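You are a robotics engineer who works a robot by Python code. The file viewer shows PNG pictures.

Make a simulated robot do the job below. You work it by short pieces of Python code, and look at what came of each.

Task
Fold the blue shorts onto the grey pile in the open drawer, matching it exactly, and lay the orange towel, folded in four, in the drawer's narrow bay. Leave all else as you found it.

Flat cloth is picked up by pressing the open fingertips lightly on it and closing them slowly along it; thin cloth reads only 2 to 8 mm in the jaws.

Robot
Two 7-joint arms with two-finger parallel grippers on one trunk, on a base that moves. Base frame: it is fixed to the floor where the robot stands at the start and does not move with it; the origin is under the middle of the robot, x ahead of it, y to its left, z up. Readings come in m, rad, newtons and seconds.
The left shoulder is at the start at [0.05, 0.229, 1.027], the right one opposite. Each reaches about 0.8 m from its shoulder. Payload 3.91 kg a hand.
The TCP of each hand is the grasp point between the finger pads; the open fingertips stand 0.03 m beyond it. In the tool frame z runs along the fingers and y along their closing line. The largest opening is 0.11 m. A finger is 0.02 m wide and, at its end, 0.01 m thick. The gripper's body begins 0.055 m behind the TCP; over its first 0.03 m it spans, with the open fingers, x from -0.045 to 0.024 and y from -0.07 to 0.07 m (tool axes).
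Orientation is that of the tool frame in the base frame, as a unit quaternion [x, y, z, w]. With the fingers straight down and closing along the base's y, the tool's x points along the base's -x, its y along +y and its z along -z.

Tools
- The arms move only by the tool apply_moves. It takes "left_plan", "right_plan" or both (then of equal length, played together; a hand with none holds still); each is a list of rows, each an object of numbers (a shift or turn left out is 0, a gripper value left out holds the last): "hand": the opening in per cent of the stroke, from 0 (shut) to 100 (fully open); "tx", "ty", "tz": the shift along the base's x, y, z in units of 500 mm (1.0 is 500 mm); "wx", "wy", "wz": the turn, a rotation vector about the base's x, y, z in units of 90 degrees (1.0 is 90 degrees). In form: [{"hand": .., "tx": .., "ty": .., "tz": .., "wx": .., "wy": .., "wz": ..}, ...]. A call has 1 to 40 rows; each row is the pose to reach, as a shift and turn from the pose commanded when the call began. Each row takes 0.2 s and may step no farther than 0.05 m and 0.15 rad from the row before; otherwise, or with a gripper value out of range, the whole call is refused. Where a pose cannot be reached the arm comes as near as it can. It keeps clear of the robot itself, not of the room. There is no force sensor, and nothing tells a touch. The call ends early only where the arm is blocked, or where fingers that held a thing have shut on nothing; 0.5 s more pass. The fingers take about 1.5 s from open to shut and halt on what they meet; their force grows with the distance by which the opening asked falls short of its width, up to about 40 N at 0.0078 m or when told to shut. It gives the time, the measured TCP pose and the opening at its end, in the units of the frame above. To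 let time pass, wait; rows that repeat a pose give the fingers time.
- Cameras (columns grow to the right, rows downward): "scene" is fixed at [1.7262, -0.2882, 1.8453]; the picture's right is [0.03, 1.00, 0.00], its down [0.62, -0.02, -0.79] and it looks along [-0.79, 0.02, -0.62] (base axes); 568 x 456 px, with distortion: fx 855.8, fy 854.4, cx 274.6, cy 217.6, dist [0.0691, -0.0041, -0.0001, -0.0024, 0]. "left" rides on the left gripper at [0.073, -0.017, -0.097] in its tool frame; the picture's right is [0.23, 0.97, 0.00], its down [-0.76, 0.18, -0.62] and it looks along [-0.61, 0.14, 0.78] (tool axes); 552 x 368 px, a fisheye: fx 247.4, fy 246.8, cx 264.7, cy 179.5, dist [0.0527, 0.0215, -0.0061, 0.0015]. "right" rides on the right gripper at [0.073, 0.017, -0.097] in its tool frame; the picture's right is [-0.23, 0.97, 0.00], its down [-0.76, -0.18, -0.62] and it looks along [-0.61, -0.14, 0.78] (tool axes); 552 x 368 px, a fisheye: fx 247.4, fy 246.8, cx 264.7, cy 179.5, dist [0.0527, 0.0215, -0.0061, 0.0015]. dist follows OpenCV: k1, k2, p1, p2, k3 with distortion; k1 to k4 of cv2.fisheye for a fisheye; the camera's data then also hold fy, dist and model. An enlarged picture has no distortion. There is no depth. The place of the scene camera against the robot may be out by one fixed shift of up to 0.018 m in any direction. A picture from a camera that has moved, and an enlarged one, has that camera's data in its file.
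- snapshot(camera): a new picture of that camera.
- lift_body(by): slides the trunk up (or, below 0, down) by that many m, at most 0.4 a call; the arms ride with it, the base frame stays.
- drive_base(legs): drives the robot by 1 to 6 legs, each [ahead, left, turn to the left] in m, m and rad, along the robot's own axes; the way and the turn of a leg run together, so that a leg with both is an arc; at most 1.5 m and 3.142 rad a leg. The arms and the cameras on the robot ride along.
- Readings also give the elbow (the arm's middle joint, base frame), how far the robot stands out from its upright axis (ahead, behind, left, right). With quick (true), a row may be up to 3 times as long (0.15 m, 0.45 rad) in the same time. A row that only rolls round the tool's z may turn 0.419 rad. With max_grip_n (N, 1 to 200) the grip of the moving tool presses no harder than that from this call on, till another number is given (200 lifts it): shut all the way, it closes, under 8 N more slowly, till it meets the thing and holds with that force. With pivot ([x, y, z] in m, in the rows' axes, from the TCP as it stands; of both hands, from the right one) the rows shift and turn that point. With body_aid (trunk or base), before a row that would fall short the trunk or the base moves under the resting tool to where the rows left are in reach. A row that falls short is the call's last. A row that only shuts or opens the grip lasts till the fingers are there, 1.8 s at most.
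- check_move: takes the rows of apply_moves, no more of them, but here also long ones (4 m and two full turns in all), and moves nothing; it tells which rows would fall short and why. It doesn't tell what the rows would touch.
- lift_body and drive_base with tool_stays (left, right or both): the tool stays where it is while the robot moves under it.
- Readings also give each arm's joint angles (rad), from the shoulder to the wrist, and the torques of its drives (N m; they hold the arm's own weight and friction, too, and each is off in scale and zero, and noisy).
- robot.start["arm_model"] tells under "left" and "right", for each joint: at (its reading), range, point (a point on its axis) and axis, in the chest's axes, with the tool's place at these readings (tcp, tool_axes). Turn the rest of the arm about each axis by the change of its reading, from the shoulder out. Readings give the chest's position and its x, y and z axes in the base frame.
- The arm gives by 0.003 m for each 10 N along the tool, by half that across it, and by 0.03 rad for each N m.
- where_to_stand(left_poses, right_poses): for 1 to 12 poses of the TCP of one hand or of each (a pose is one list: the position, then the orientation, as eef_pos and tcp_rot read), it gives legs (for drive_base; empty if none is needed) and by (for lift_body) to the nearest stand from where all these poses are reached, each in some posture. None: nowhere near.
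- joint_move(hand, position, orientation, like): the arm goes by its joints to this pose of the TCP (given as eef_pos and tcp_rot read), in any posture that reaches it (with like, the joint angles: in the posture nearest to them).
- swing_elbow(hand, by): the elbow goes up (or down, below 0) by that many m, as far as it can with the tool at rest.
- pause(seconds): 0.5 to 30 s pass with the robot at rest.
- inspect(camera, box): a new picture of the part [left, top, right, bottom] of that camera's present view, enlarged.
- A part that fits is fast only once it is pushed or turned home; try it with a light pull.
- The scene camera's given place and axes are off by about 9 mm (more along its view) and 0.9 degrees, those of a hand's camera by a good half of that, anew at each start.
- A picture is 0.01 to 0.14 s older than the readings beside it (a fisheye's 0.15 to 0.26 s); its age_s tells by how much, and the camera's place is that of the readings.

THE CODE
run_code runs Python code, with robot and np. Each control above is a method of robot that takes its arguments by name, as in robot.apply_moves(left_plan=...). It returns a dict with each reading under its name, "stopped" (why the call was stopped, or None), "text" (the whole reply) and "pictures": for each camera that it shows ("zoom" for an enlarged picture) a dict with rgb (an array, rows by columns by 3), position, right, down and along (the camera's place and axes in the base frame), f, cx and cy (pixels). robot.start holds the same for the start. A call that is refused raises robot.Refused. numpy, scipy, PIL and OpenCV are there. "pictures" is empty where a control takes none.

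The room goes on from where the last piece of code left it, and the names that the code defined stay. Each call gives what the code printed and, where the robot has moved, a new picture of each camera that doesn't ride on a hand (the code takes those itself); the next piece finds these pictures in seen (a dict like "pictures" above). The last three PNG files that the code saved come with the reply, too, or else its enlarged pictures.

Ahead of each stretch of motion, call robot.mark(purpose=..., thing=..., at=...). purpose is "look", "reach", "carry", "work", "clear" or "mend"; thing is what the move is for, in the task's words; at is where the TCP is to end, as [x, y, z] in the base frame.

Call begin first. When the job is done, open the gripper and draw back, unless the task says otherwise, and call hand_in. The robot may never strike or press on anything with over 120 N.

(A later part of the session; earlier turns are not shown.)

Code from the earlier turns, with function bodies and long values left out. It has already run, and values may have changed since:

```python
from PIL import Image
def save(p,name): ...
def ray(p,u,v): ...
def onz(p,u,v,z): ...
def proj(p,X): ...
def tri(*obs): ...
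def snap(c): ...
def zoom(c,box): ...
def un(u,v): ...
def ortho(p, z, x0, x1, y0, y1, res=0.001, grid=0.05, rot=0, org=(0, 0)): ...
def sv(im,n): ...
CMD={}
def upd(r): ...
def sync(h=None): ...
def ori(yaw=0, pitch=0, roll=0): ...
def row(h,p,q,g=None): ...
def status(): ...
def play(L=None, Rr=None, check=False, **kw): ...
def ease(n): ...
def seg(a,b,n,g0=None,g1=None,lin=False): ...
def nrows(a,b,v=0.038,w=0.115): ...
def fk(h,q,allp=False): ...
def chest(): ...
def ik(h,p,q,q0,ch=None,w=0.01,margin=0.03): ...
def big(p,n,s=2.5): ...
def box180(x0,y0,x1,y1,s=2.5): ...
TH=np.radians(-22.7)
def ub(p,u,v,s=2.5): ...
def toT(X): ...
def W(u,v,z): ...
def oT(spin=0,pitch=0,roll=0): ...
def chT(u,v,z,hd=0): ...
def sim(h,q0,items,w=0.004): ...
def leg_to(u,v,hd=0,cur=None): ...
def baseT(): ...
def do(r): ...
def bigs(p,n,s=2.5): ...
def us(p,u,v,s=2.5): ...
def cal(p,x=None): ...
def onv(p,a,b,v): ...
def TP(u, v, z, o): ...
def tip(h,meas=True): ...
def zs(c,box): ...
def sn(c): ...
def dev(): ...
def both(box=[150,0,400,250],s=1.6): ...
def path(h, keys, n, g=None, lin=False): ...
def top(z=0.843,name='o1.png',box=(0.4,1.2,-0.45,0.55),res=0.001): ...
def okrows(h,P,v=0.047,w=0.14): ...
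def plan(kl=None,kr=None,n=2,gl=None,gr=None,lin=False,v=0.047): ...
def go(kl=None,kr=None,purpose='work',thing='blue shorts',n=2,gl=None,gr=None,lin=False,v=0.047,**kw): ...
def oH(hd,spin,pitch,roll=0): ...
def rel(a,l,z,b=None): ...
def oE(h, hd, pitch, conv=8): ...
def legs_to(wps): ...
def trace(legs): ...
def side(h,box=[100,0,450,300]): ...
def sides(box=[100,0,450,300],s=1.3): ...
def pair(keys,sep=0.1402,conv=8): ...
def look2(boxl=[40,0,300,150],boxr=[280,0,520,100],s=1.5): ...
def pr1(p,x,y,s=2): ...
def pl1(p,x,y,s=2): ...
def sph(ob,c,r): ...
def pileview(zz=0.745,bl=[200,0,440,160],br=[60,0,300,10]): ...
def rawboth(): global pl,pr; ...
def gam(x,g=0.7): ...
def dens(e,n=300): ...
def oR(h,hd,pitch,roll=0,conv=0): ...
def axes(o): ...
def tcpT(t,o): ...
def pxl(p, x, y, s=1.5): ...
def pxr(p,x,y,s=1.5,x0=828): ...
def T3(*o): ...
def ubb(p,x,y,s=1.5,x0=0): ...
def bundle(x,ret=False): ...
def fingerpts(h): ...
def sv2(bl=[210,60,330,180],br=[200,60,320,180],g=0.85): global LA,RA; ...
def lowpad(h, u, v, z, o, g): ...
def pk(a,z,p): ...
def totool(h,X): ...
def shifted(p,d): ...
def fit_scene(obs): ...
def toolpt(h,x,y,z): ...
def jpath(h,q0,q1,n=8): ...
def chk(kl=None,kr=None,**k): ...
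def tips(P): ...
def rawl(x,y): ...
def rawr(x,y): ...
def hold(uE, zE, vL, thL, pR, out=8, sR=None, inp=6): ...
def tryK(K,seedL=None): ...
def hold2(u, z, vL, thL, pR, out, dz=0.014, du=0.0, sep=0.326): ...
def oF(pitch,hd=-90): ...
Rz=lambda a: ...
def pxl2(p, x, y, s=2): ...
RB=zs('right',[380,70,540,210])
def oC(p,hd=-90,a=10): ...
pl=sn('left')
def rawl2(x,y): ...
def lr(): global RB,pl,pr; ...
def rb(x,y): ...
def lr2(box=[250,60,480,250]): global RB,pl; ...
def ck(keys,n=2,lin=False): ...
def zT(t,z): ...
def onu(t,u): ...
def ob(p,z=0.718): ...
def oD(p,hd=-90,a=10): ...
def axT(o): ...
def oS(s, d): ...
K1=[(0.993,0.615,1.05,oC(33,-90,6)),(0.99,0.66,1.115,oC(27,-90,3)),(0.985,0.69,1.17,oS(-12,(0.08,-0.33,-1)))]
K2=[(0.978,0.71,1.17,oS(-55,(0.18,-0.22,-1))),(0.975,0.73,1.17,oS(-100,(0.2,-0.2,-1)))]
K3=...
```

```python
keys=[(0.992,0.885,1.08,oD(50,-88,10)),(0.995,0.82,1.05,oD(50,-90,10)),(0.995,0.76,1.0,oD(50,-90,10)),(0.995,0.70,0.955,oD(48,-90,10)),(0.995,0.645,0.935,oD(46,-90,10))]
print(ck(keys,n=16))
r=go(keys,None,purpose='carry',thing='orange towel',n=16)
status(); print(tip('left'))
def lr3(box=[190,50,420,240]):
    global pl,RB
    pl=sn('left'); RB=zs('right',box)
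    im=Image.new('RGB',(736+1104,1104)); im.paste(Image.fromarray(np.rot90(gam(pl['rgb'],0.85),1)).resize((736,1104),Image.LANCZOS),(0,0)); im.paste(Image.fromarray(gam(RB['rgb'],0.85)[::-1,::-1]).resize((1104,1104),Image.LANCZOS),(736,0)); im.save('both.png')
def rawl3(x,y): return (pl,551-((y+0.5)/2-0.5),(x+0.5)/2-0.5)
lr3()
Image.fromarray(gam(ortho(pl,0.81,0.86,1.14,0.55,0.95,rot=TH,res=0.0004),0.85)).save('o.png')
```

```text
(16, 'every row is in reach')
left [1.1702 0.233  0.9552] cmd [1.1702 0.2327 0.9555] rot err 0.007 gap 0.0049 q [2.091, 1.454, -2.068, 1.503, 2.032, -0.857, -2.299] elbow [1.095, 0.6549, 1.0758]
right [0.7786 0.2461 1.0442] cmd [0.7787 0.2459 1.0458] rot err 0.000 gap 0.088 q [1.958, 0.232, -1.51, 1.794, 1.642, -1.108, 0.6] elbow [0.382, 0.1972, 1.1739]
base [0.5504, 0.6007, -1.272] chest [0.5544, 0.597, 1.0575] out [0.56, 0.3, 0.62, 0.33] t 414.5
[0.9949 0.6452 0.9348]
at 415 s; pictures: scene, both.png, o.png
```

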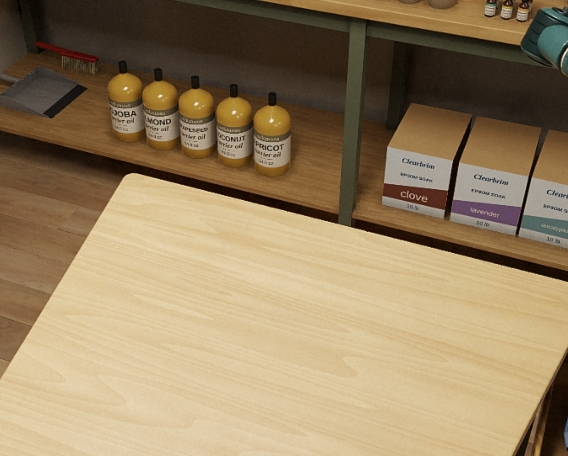

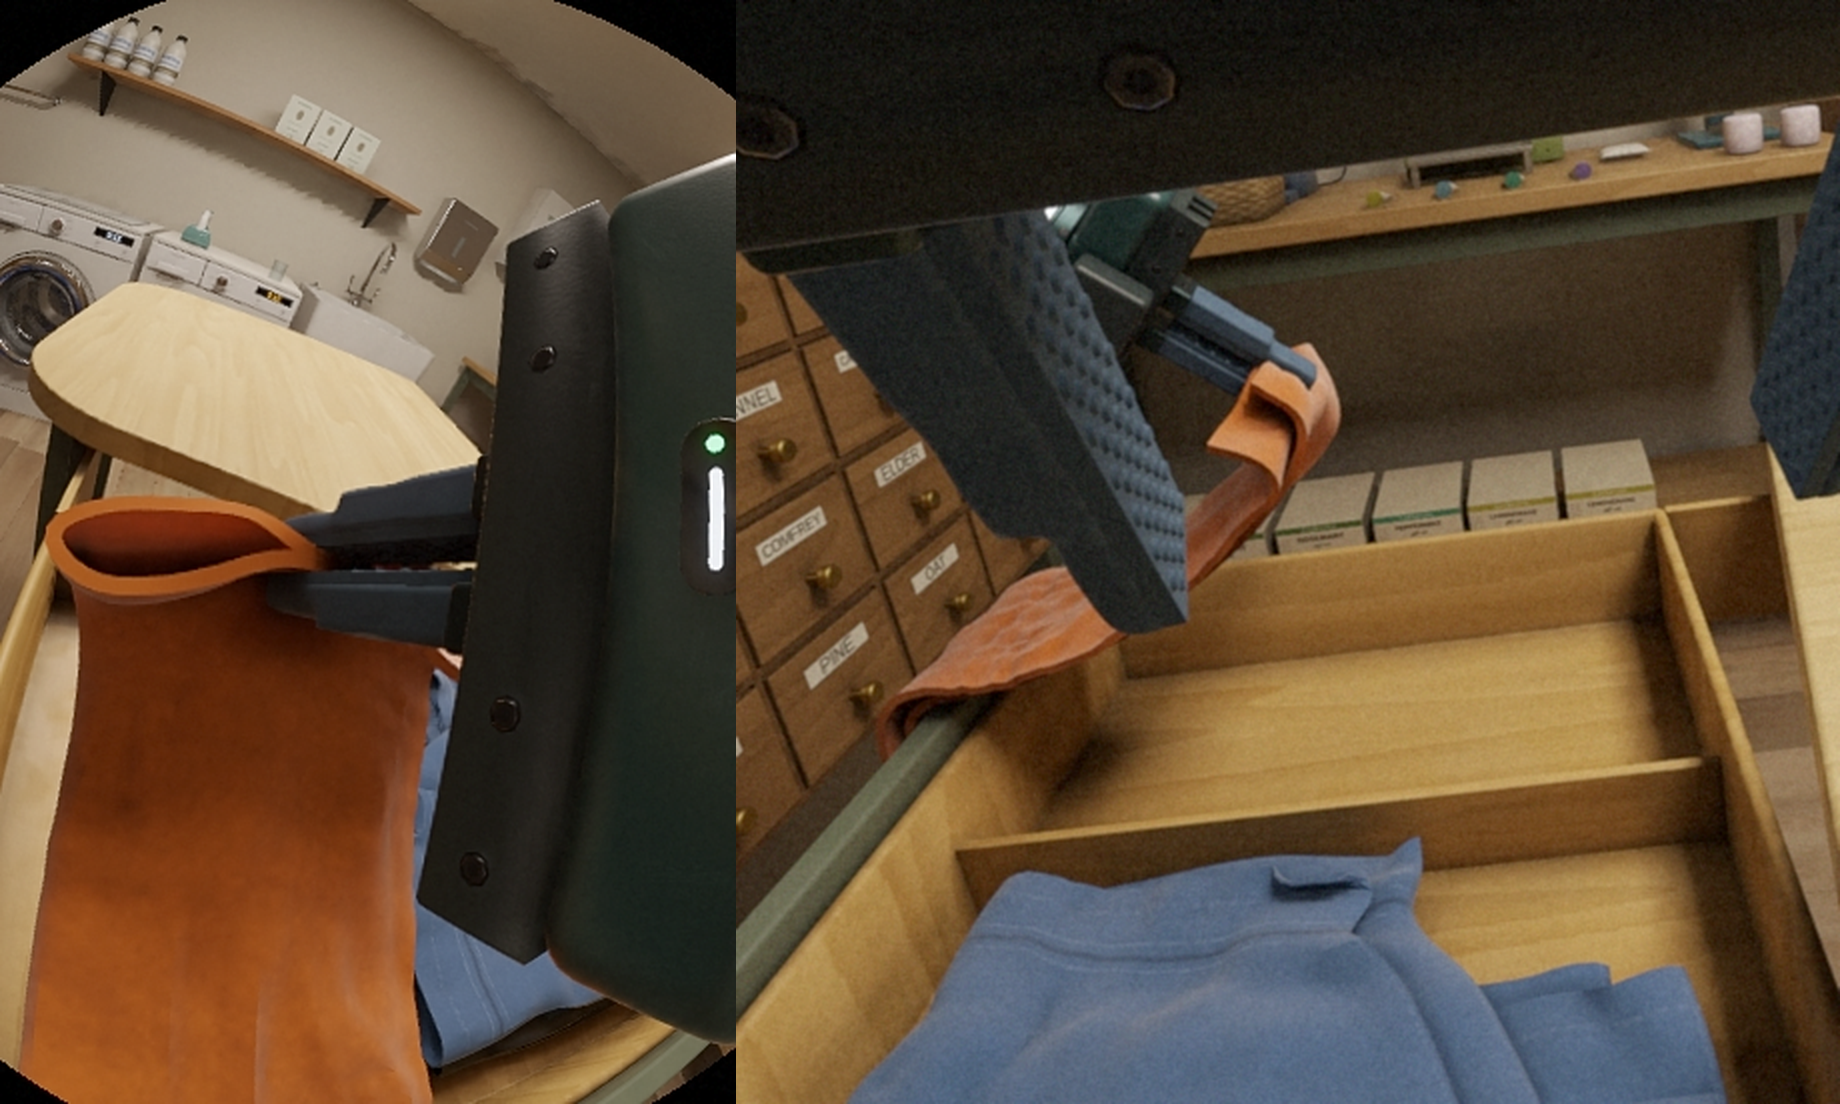

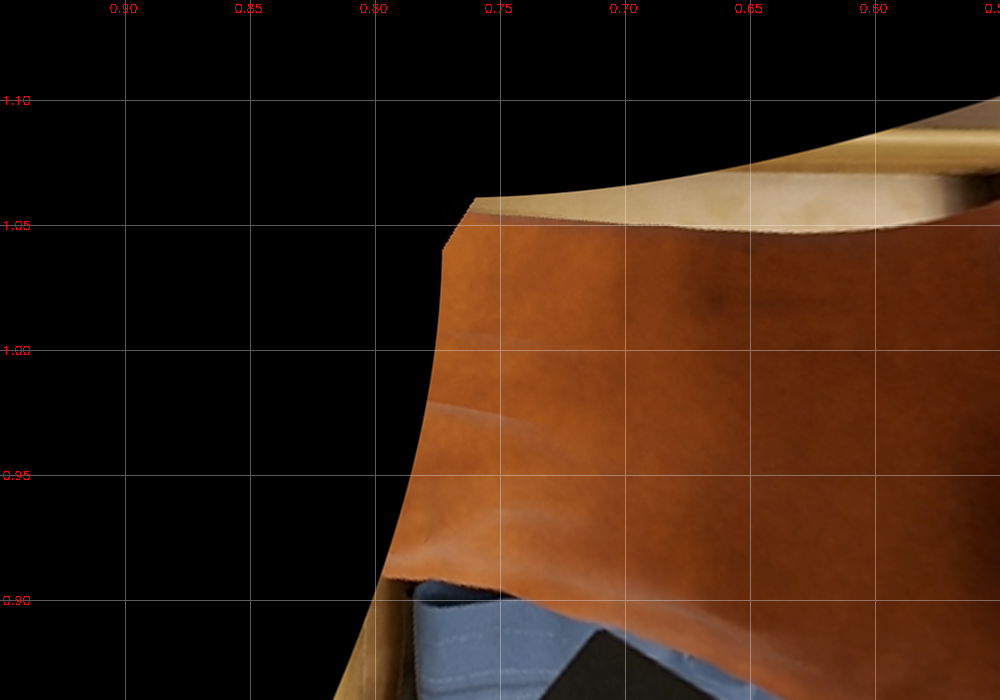

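```python
print('near edge on rim',zT(rb(960,695),0.814),'far edge',zT(rb(1050,568),0.82),'divider/wall',zT(rb(957,850),0.757))
Z2=zs('right',[320,85,390,150])
Image.fromarray(gam(Z2['rgb'],0.75)[::-1,::-1]).resize((900,900),Image.LANCZOS).save('z2.png')
```

```text
near edge on rim [0.956 0.834 0.814] far edge [1.083 0.84  0.82 ] divider/wall [0.91  0.829 0.757]
at 415 s; pictures: z2.png
```

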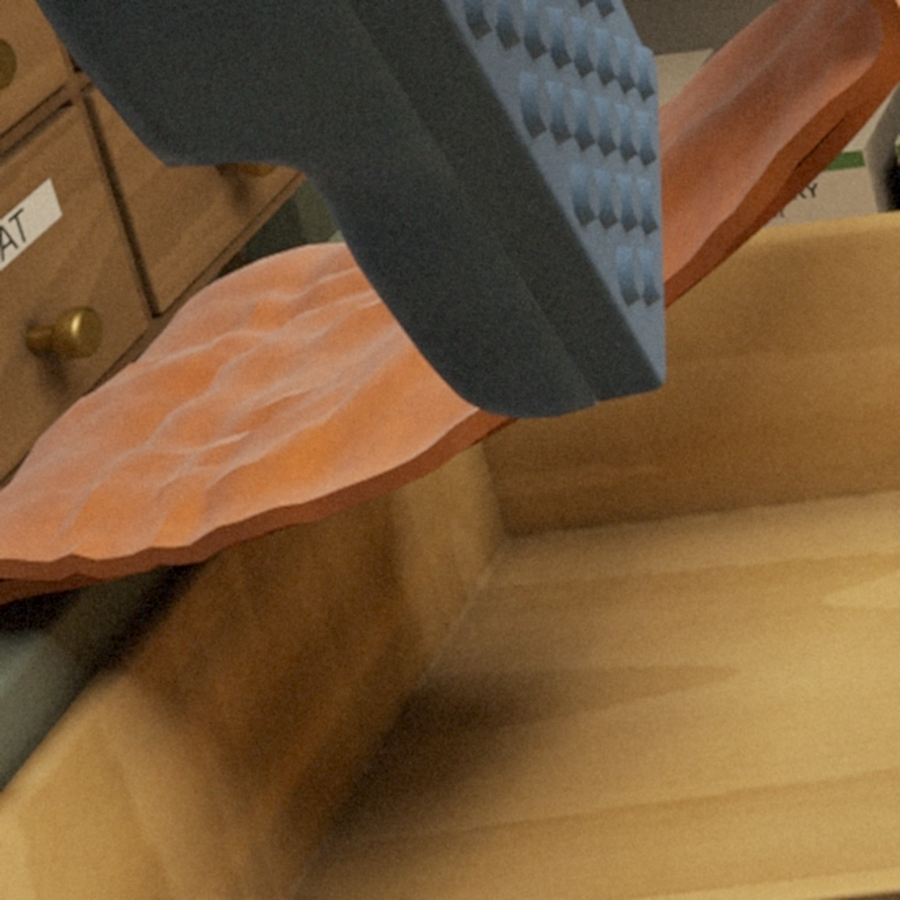

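```python
keys=[(0.998,0.585,0.915,oD(42,-90,10)),(1.0,0.535,0.91,oD(36,-90,10))]
print(ck(keys,n=10))
r=go(keys,None,purpose='carry',thing='orange towel',n=10)
status(); print(tip('left'))
lr3([200,70,400,230])
ob(pl)
```

```text
(10, 'every row is in reach')
left [1.1304 0.126  0.9338] cmd [1.1309 0.1257 0.9339] rot err 0.006 gap 0.0049 q [1.962, 1.035, -2.1, 1.26, 2.011, -0.829, -2.128] elbow [1.082, 0.533, 1.114]
right [0.7786 0.2461 1.0442] cmd [0.7787 0.2459 1.0458] rot err 0.000 gap 0.088 q [1.958, 0.232, -1.51, 1.794, 1.642, -1.108, 0.6] elbow [0.382, 0.1972, 1.1739]
base [0.5504, 0.6007, -1.272] chest [0.5545, 0.597, 1.0576] out [0.65, 0.3, 0.55, 0.33] t 417.8
[0.9995 0.535  0.91  ]
at 418 s; pictures: scene, both.png, o.png
```

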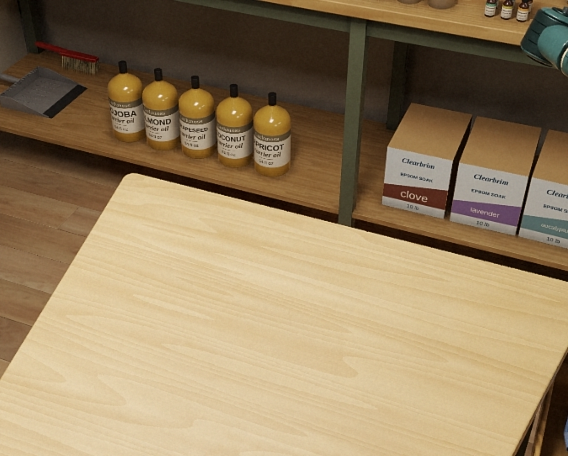

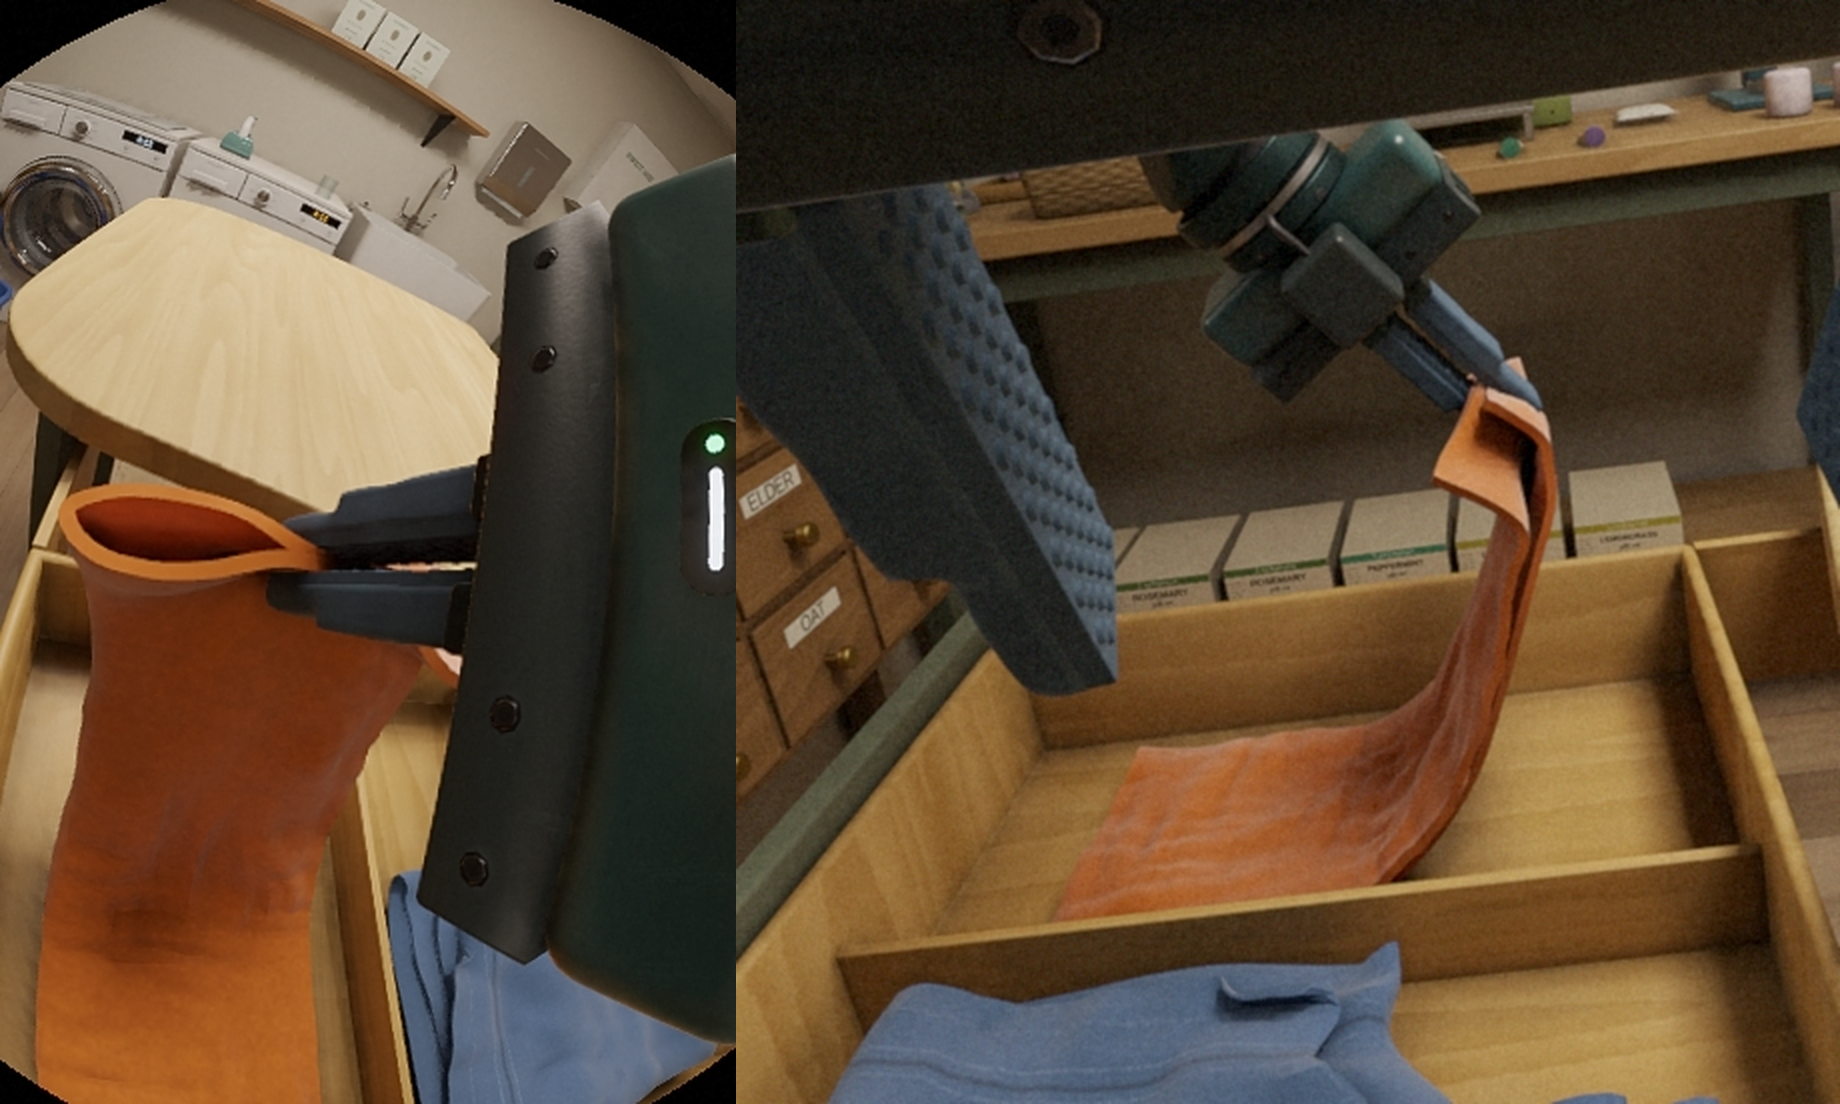

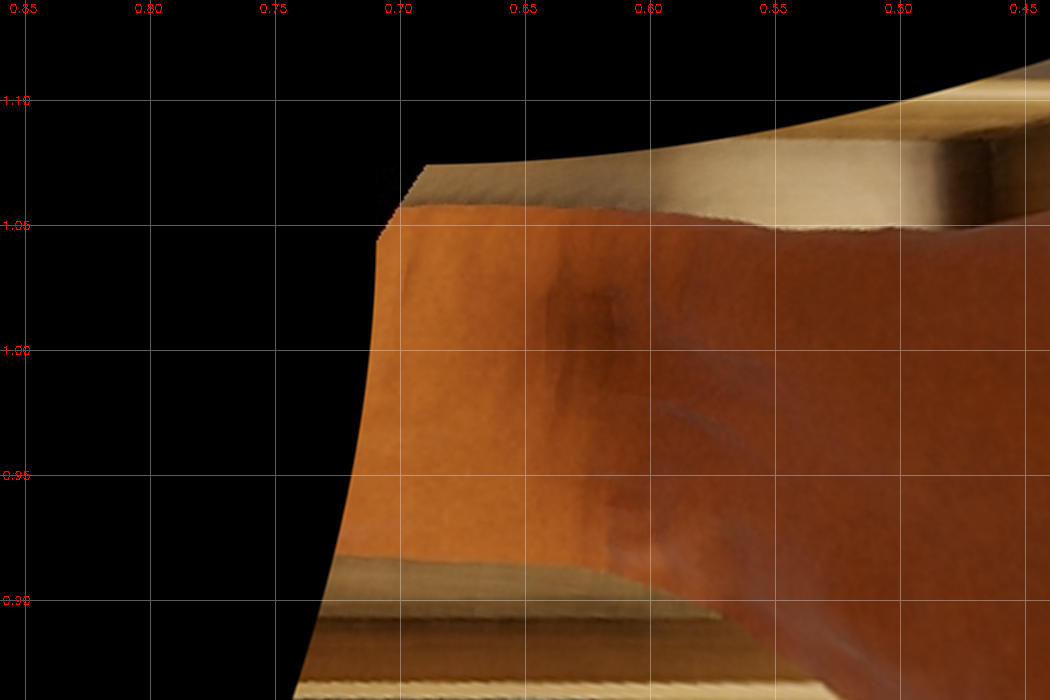

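```python
print('end far',zT(rb(1140,748),0.72),'end near',zT(rb(1058,918),0.72),'floor corner',zT(rb(1045,748),0.713))
keys=[(1.0,0.515,0.925,oD(34,-90,10)),(1.0,0.505,0.945,oD(32,-90,10))]
print(ck(keys,n=6))
r=go(keys,None,purpose='work',thing='orange towel',n=6)
status(); print(tip('left'))
lr3([200,70,400,230])
ob(pl)
```

```text
end far [1.097 0.765 0.72 ] end near [0.965 0.766 0.72 ] floor corner [1.121 0.829 0.713]
(6, 'every row is in reach')
left [1.1186 0.096  0.9689] cmd [1.1187 0.0964 0.9701] rot err 0.007 gap 0.0049 q [1.979, 0.89, -2.065, 1.108, 2.018, -0.967, -2.103] elbow [1.065, 0.4951, 1.1321]
right [0.7786 0.246  1.0441] cmd [0.7787 0.2459 1.0458] rot err 0.000 gap 0.088 q [1.958, 0.232, -1.51, 1.794, 1.642, -1.108, 0.6] elbow [0.382, 0.1972, 1.1739]
base [0.5504, 0.6008, -1.272] chest [0.5544, 0.5969, 1.0576] out [0.67, 0.3, 0.53, 0.33] t 420.8
[1.0001 0.5045 0.9439]
at 421 s; pictures: scene, both.png, o.png
```

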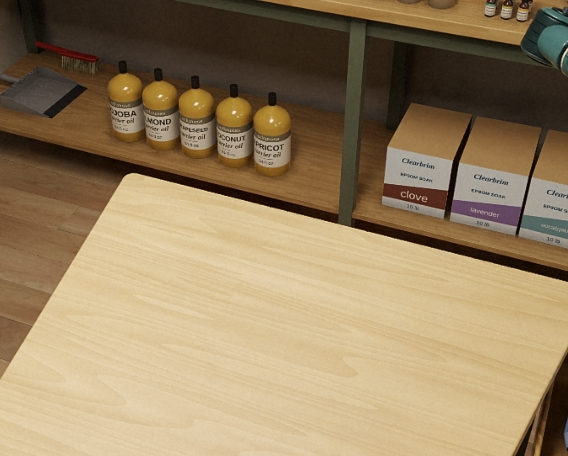

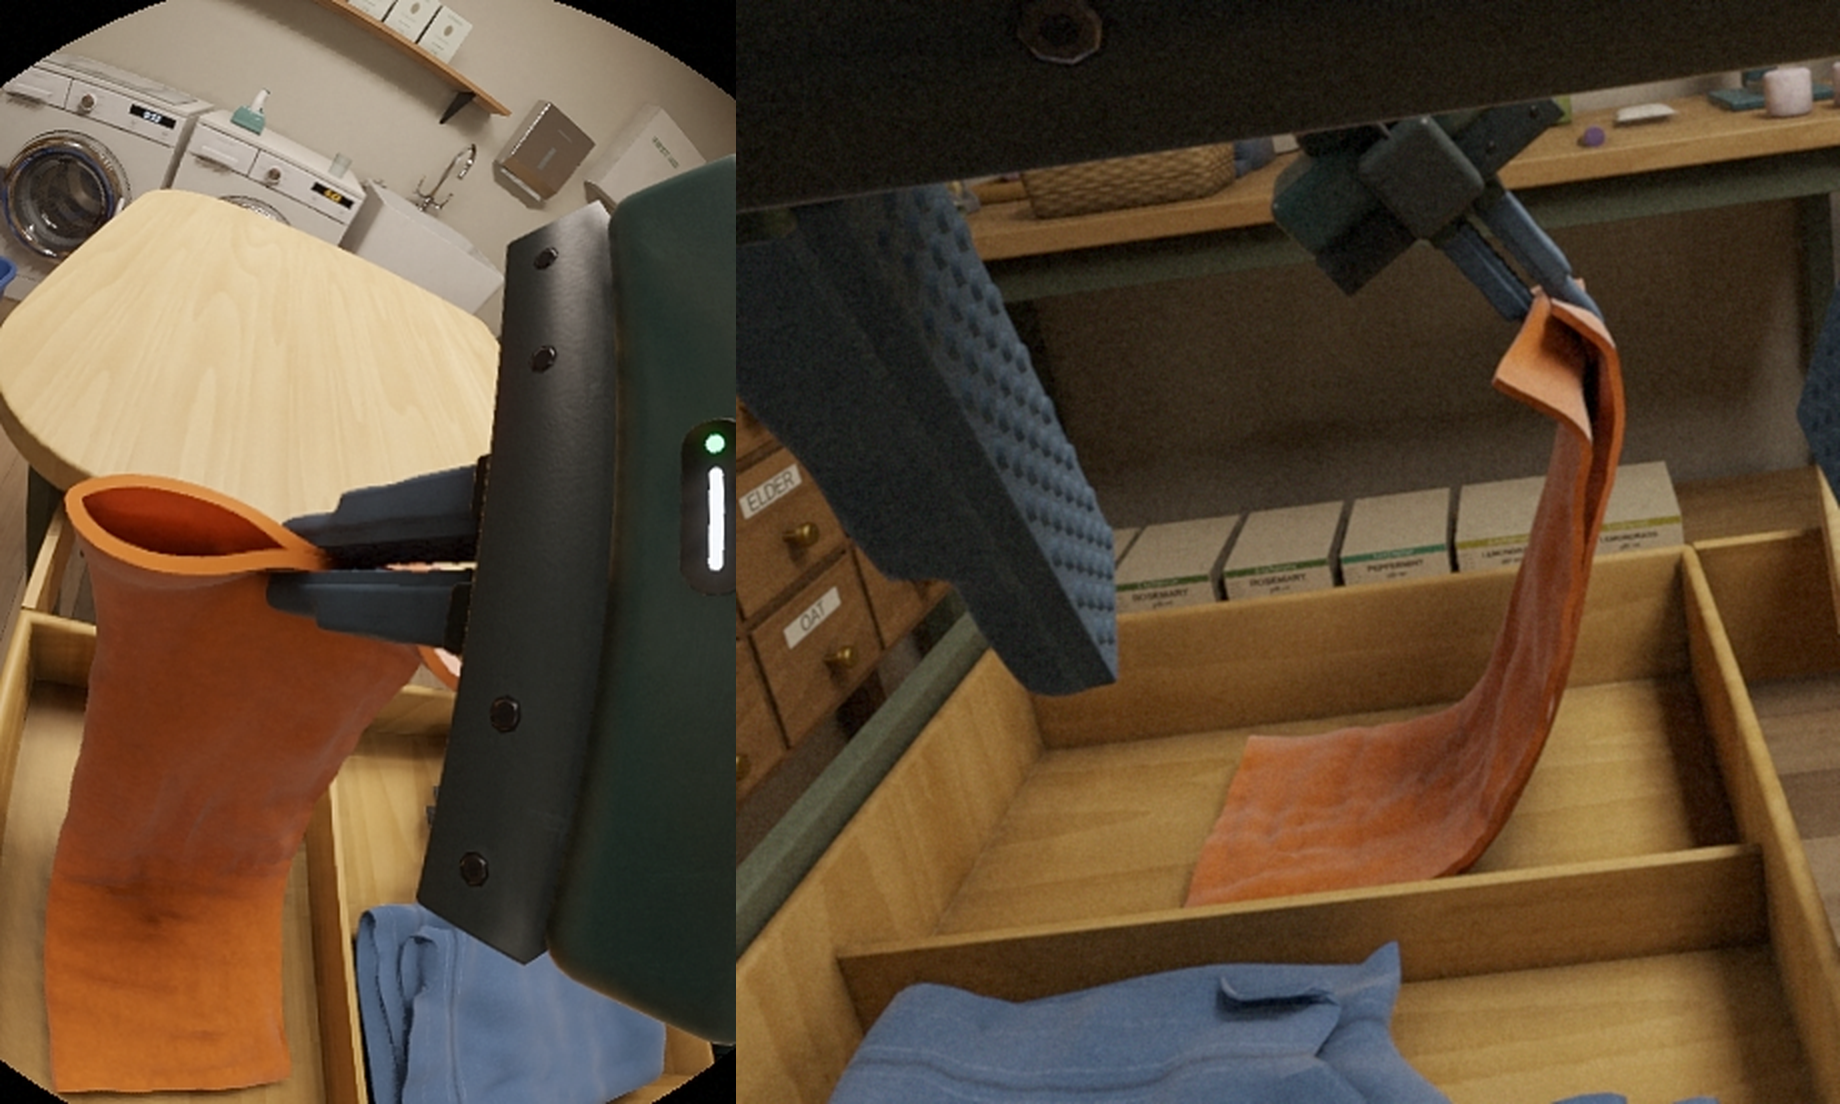

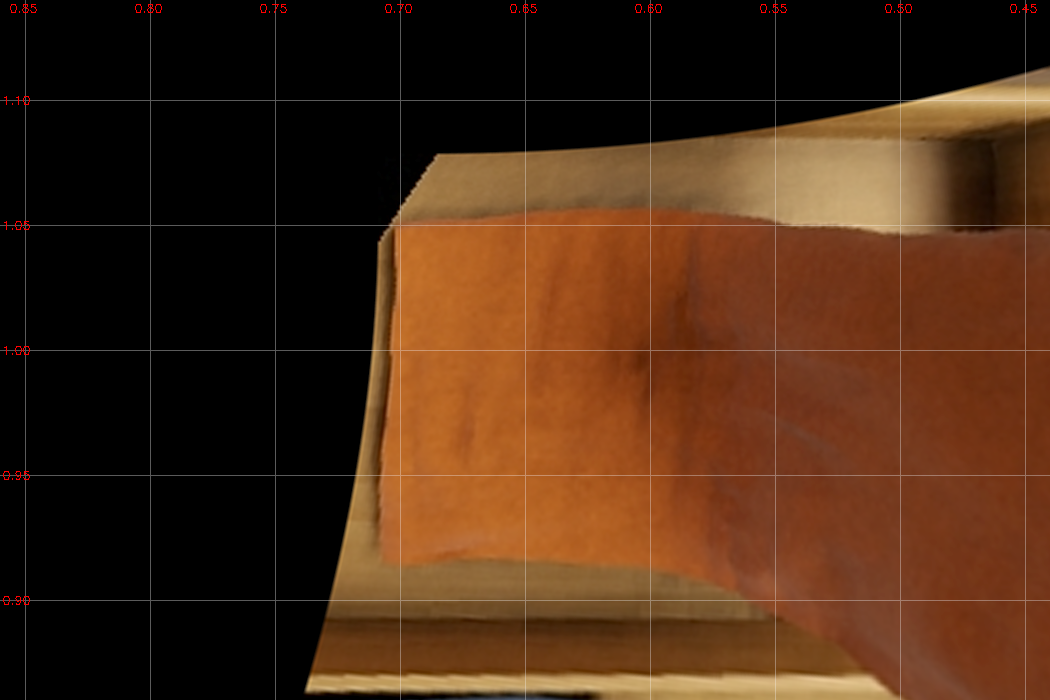

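```python
print('end far',zT(rb(1249,737),0.72),'end near',zT(rb(1188,903),0.72))
keys=[(1.0,0.525,0.895,oD(33,-90,10)),(1.0,0.575,0.86,oD(38,-90,10)),(1.0,0.625,0.825,oD(40,-90,10)),(1.0,0.655,0.795,oD(40,-90,10))]
print(ck(keys,n=14))
r=go(keys,None,purpose='work',thing='orange towel',n=14)
status(); print(tip('left'))
lr3([210,70,370,190])
ob(pl)
```

```text
end far [1.095 0.703 0.72 ] end near [0.965 0.706 0.72 ]
(14, 'every row is in reach')
left [1.1785 0.238  0.8163] cmd [1.1778 0.2379 0.8176] rot err 0.004 gap 0.0049 q [1.731, 1.375, -2.086, 1.417, 2.133, -0.604, -2.484] elbow [1.0979, 0.6279, 1.0609]
right [0.7786 0.2459 1.0441] cmd [0.7787 0.2459 1.0458] rot err 0.000 gap 0.088 q [1.958, 0.232, -1.51, 1.794, 1.642, -1.108, 0.6] elbow [0.3819, 0.1971, 1.1749]
base [0.5504, 0.6007, -1.272] chest [0.5544, 0.5969, 1.0578] out [0.55, 0.3, 0.62, 0.33] t 424.3
[1.0005 0.6554 0.7936]
at 425 s; pictures: scene, both.png, o.png
```

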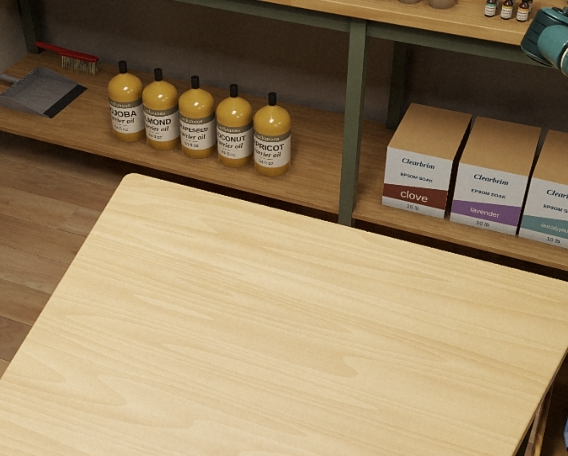

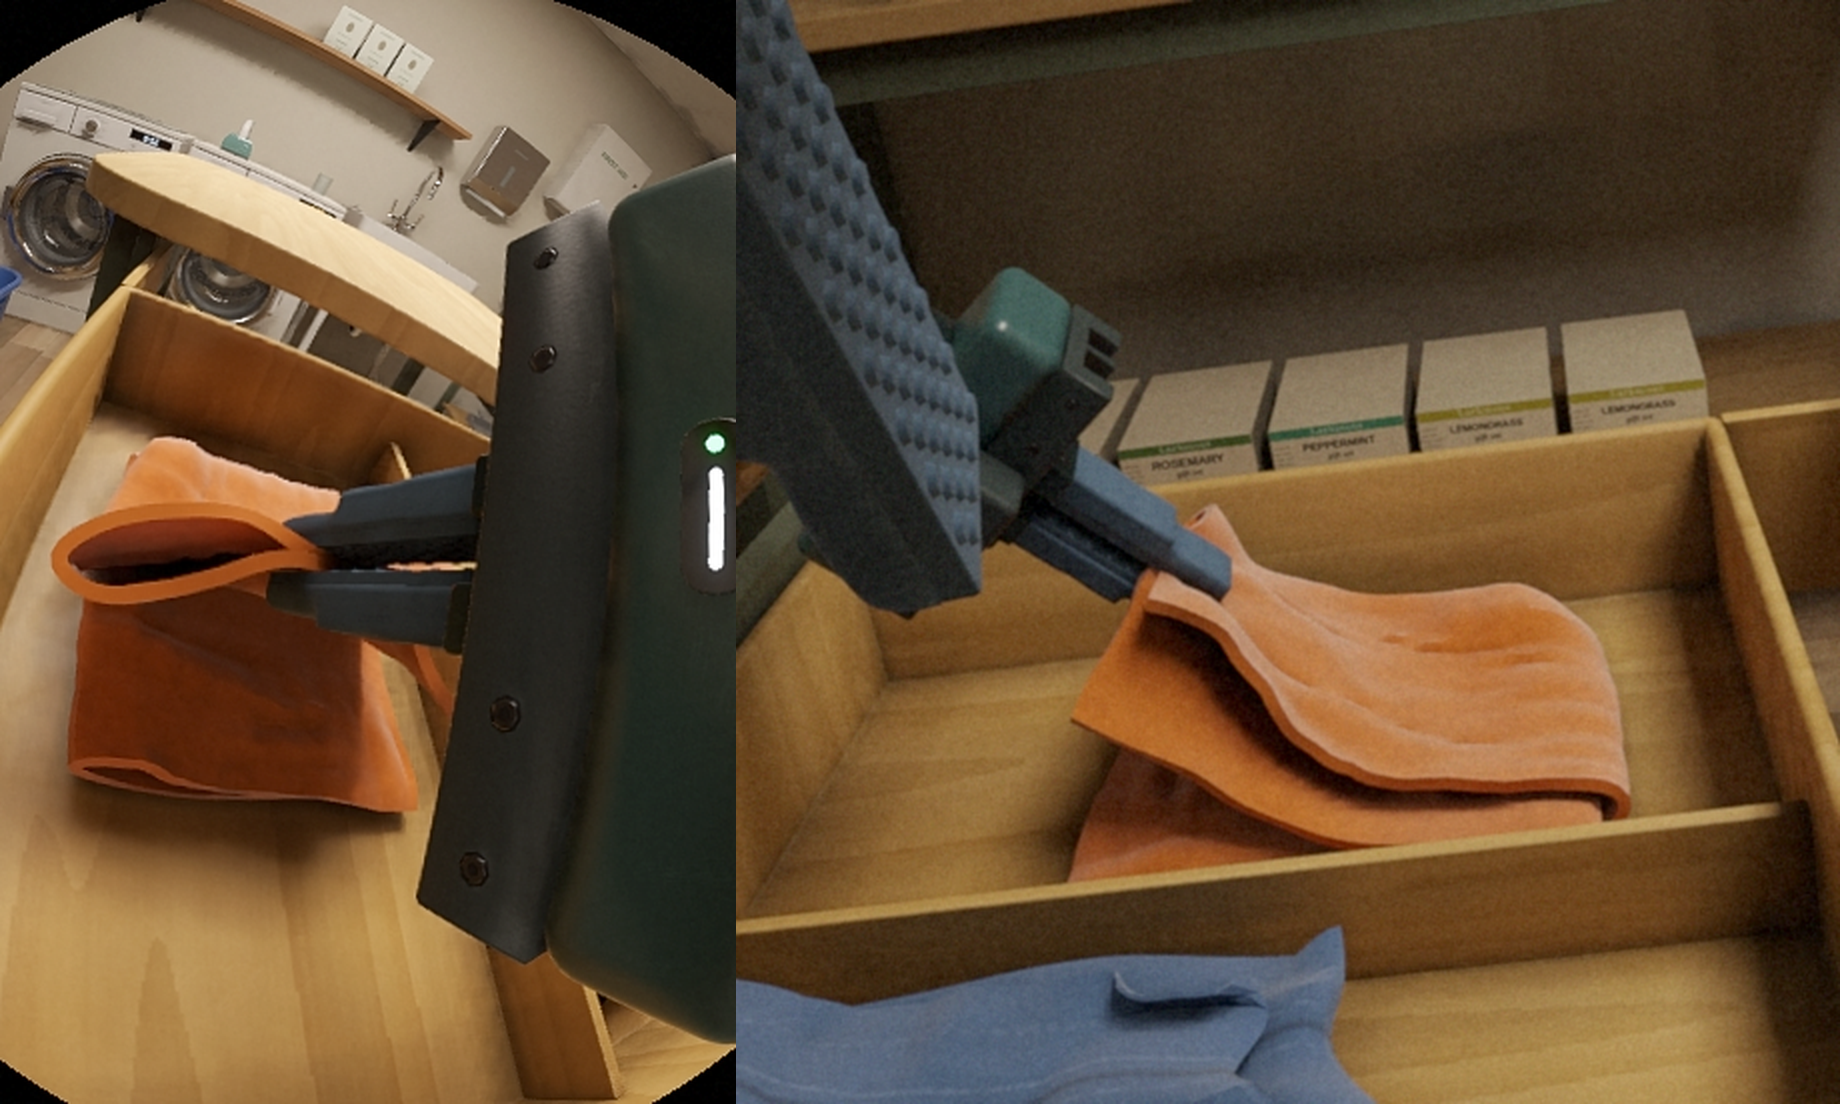

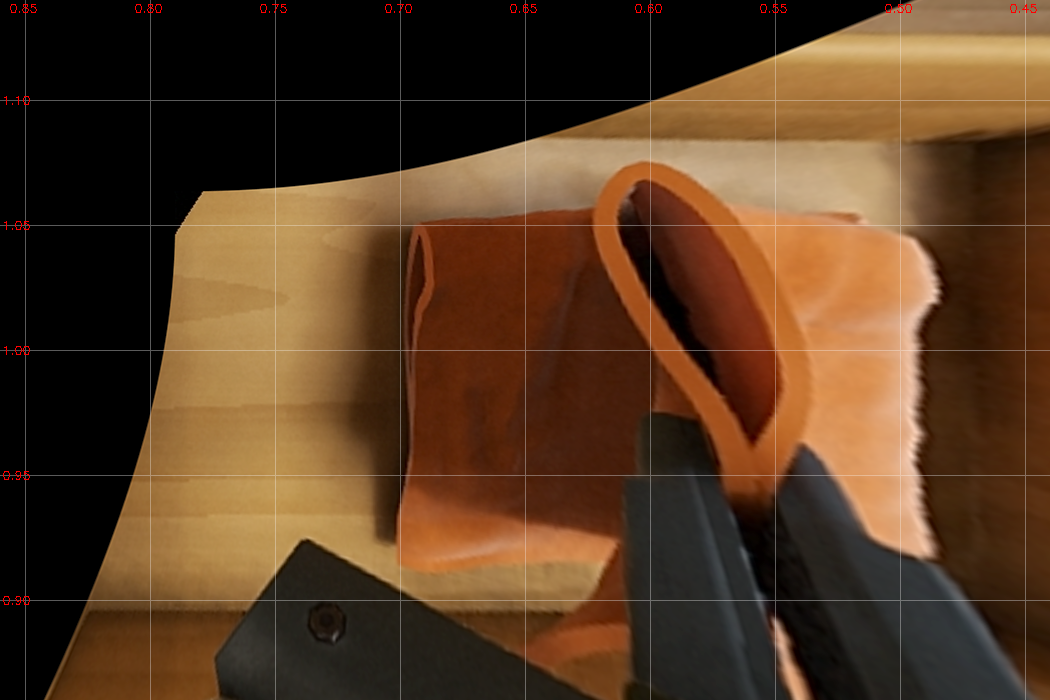

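```python
print('held fold corner',T3(rawl3(55,560),rb(1207,510)))
print('A2 corner at u=.93/.94',onu(rb(1072,718),0.93).round(3),onu(rb(1072,718),0.94).round(3))
print('B2 corner at u=.95',onu(rb(1148,605),0.95).round(3))
print('lower end',zT(rb(1072,880),0.722),'L far',zT(rawl3(70,768),0.722),'L near',zT(rawl3(415,808),0.724))
print('fold near',onu(rb(1630,805),0.945).round(3),'fold far',onu(rb(1590,630),1.07).round(3))
print('tip upper',T3(rawl3(288,524),rb(1230,580)))
print(axT(oD(40,-90,10)))
```

```text
held fold corner (array([1.0666, 0.6657, 0.7962]), [0.0091, 0.0091])
A2 corner at u=.93/.94 [0.93  0.681 0.807] [0.94  0.684 0.8  ]
B2 corner at u=.95 [0.95  0.656 0.832]
lower end [0.961 0.705 0.722] L far [1.05  0.695 0.722] L near [0.92  0.702 0.724]
fold near [0.945 0.509 0.738] fold far [1.07  0.513 0.727]
tip upper (array([1.0055, 0.6438, 0.8027]), [0.0037, 0.0037])
[array([0.98, 0.11, 0.13]), array([ 0.  , -0.77,  0.64]), array([ 0.17, -0.63, -0.75])]
at 425 s; pictures: none, as the robot has not moved
```

```python
keys=[(1.0,0.669,0.775,oD(38,-90,10)),(1.0,0.672,0.743,oD(37,-90,10))]
print(ck(keys,n=7))
r=go(keys,None,purpose='work',thing='orange towel',n=7)
status(); print(tip('left'))
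lr3([210,70,370,190])
ob(pl,0.724)
```

```text
(7, 'every row is in reach')
left [1.1843 0.2531 0.7666] cmd [1.1839 0.2525 0.7666] rot err 0.005 gap 0.0049 q [1.595, 1.347, -2.08, 1.367, 2.199, -0.534, -2.58] elbow [1.0981, 0.6199, 1.0499]
right [0.7785 0.2461 1.0442] cmd [0.7787 0.2459 1.0458] rot err 0.000 gap 0.088 q [1.958, 0.232, -1.51, 1.794, 1.642, -1.108, 0.6] elbow [0.3819, 0.1971, 1.1749]
base [0.5504, 0.6008, -1.272] chest [0.5543, 0.597, 1.0578] out [0.54, 0.3, 0.63, 0.33] t 426.4
[1.     0.6727 0.743 ]
at 426 s; pictures: scene, both.png, o.png
```

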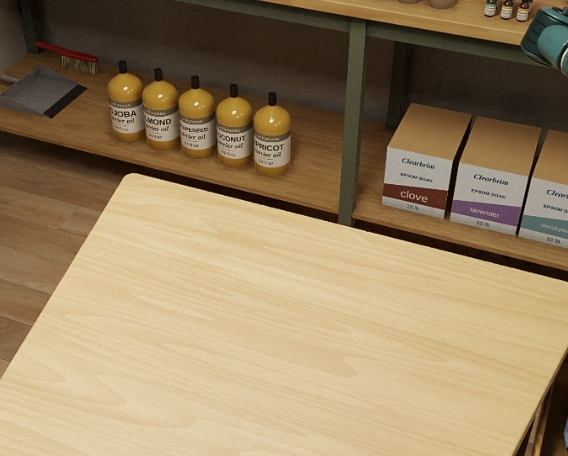

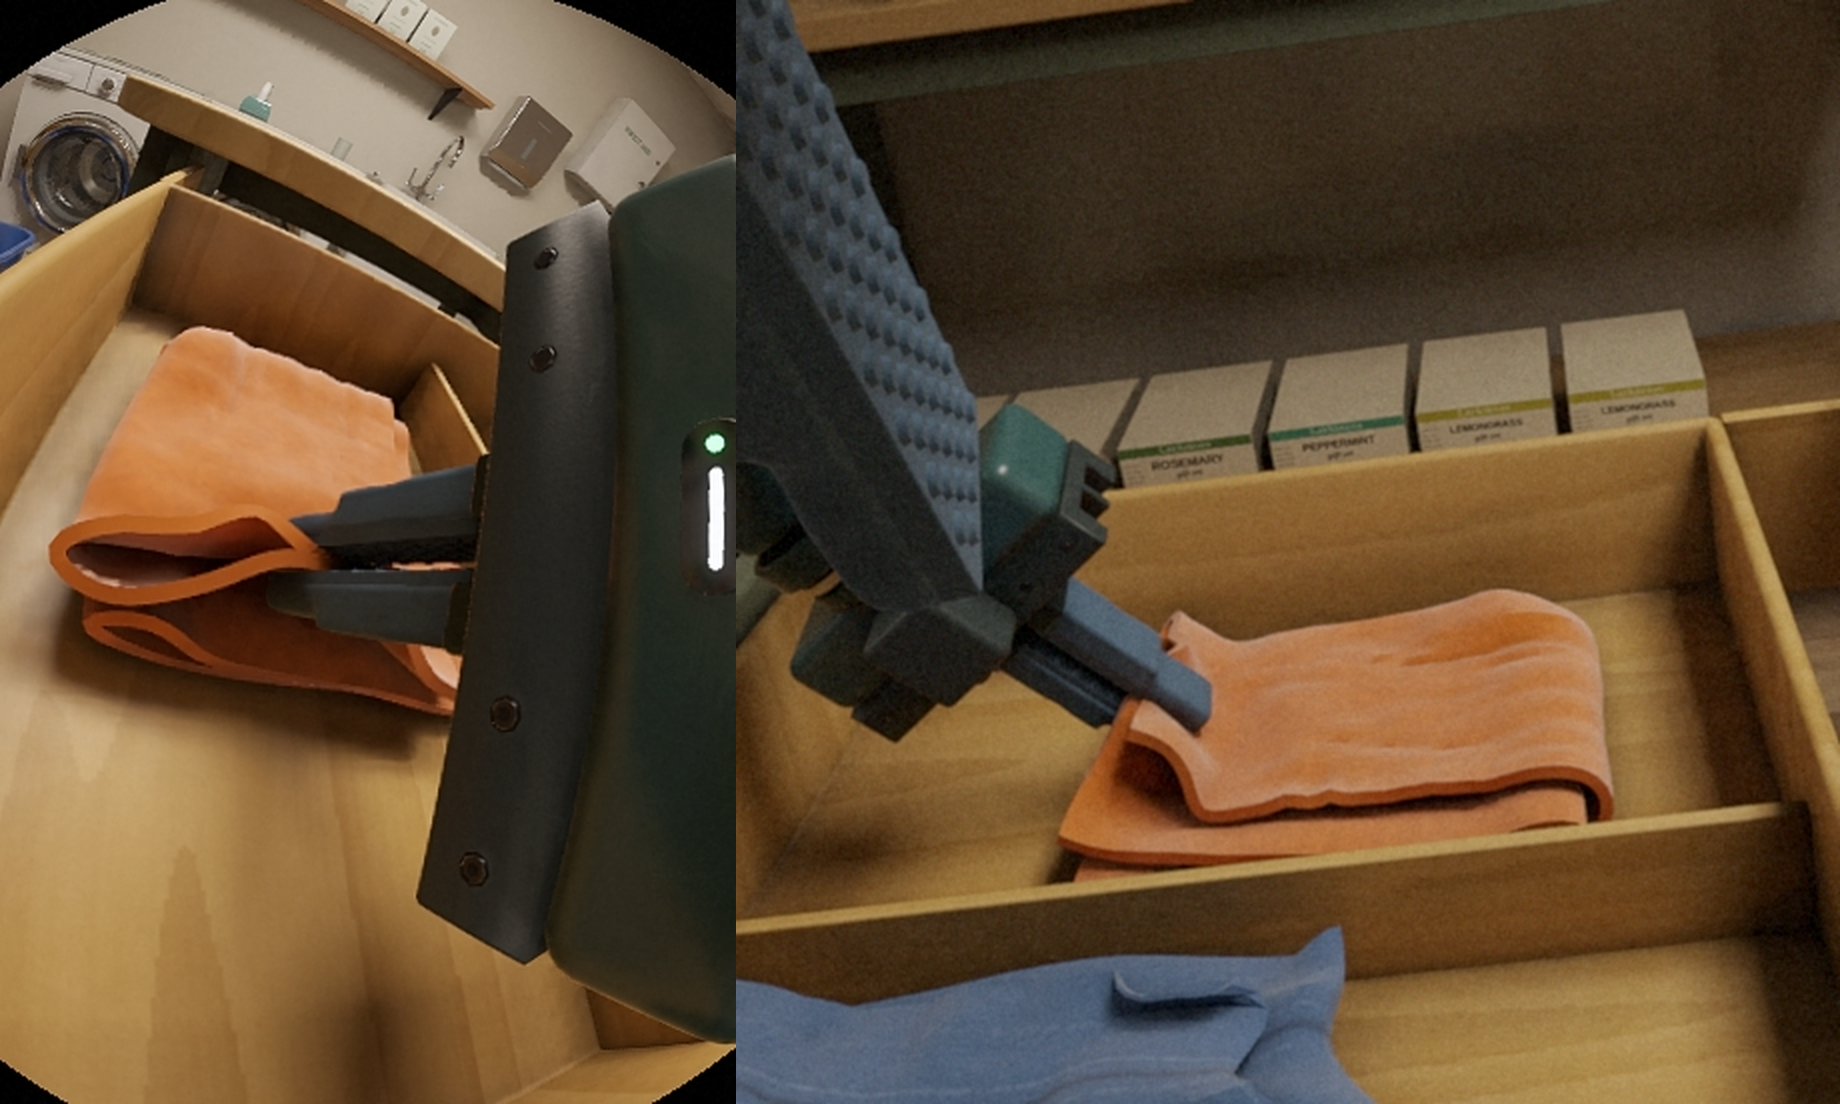

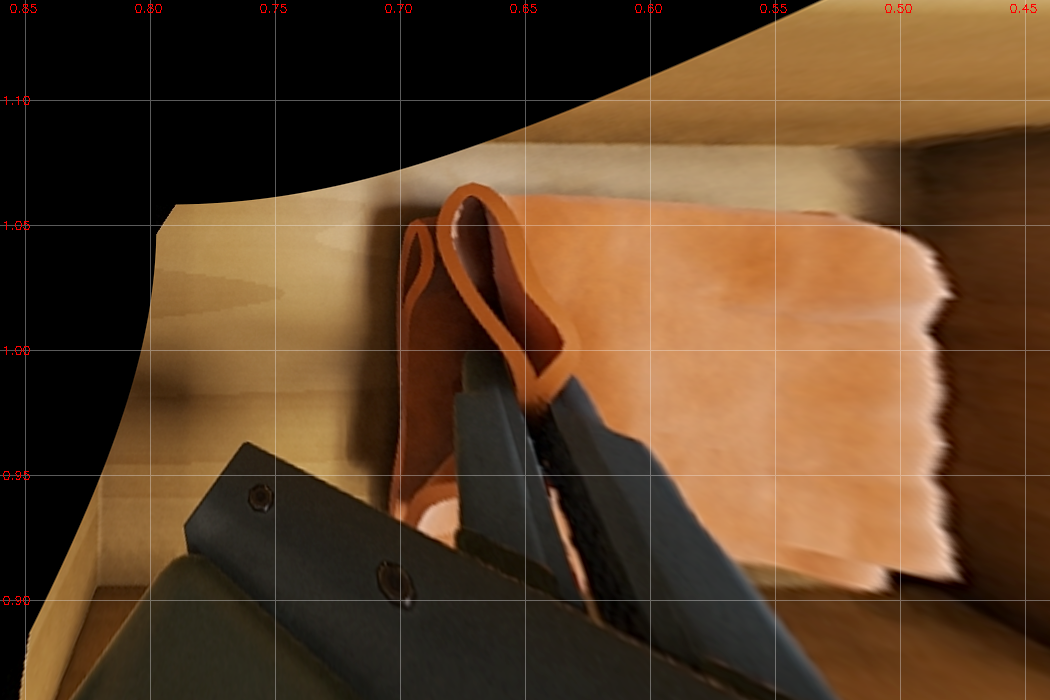

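```python
robot.mark(purpose='clear',thing='orange towel',at=[float(x) for x in TP(0.995,0.70,0.90,oD(20))[0]])
p,o=CMD['left']
r=play([(p,o,18)],None); print('gap',r.get('left_gripper_width',None)); status()
keys=[(0.998,0.686,0.752,oD(34,-90,10)),(0.996,0.703,0.768,oD(31,-90,10)),(0.995,0.715,0.80,oD(28,-90,10)),(0.99,0.705,0.88,oD(18,-90,8))]
print(ck(keys,n=12))
r=go(keys,None,purpose='clear',thing='orange towel',n=12,gl=[18,22,26,35,60])
status(); print(tip('left'))
lr3([210,70,370,190])
ob(pl,0.728)
```

```text
gap None
left [1.1843 0.2531 0.7665] cmd [1.1839 0.2525 0.7666] rot err 0.005 gap 0.0199 q [1.595, 1.347, -2.079, 1.367, 2.199, -0.534, -2.58] elbow [1.0981, 0.6199, 1.0499]
right [0.7785 0.246  1.0441] cmd [0.7787 0.2459 1.0458] rot err 0.000 gap 0.088 q [1.958, 0.232, -1.51, 1.794, 1.642, -1.108, 0.6] elbow [0.3819, 0.1971, 1.1749]
base [0.5504, 0.6007, -1.272] chest [0.5544, 0.5969, 1.0578] out [0.55, 0.3, 0.63, 0.33] t 426.9
(12, 'every row is in reach')
left [1.1858 0.2789 0.908 ] cmd [1.1851 0.2784 0.9083] rot err 0.004 gap 0.0656 q [1.932, 1.381, -1.911, 1.459, 1.707, -1.253, -2.178] elbow [1.0971, 0.631, 1.079]
right [0.7786 0.2461 1.0441] cmd [0.7787 0.2459 1.0458] rot err 0.000 gap 0.088 q [1.958, 0.232, -1.51, 1.794, 1.642, -1.108, 0.6] elbow [0.3819, 0.1971, 1.1749]
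base [0.5504, 0.6008, -1.272] chest [0.5544, 0.5969, 1.0578] out [0.53, 0.3, 0.62, 0.33] t 430.0
[0.9905 0.7056 0.8798]
at 430 s; pictures: scene, both.png, o.png
```

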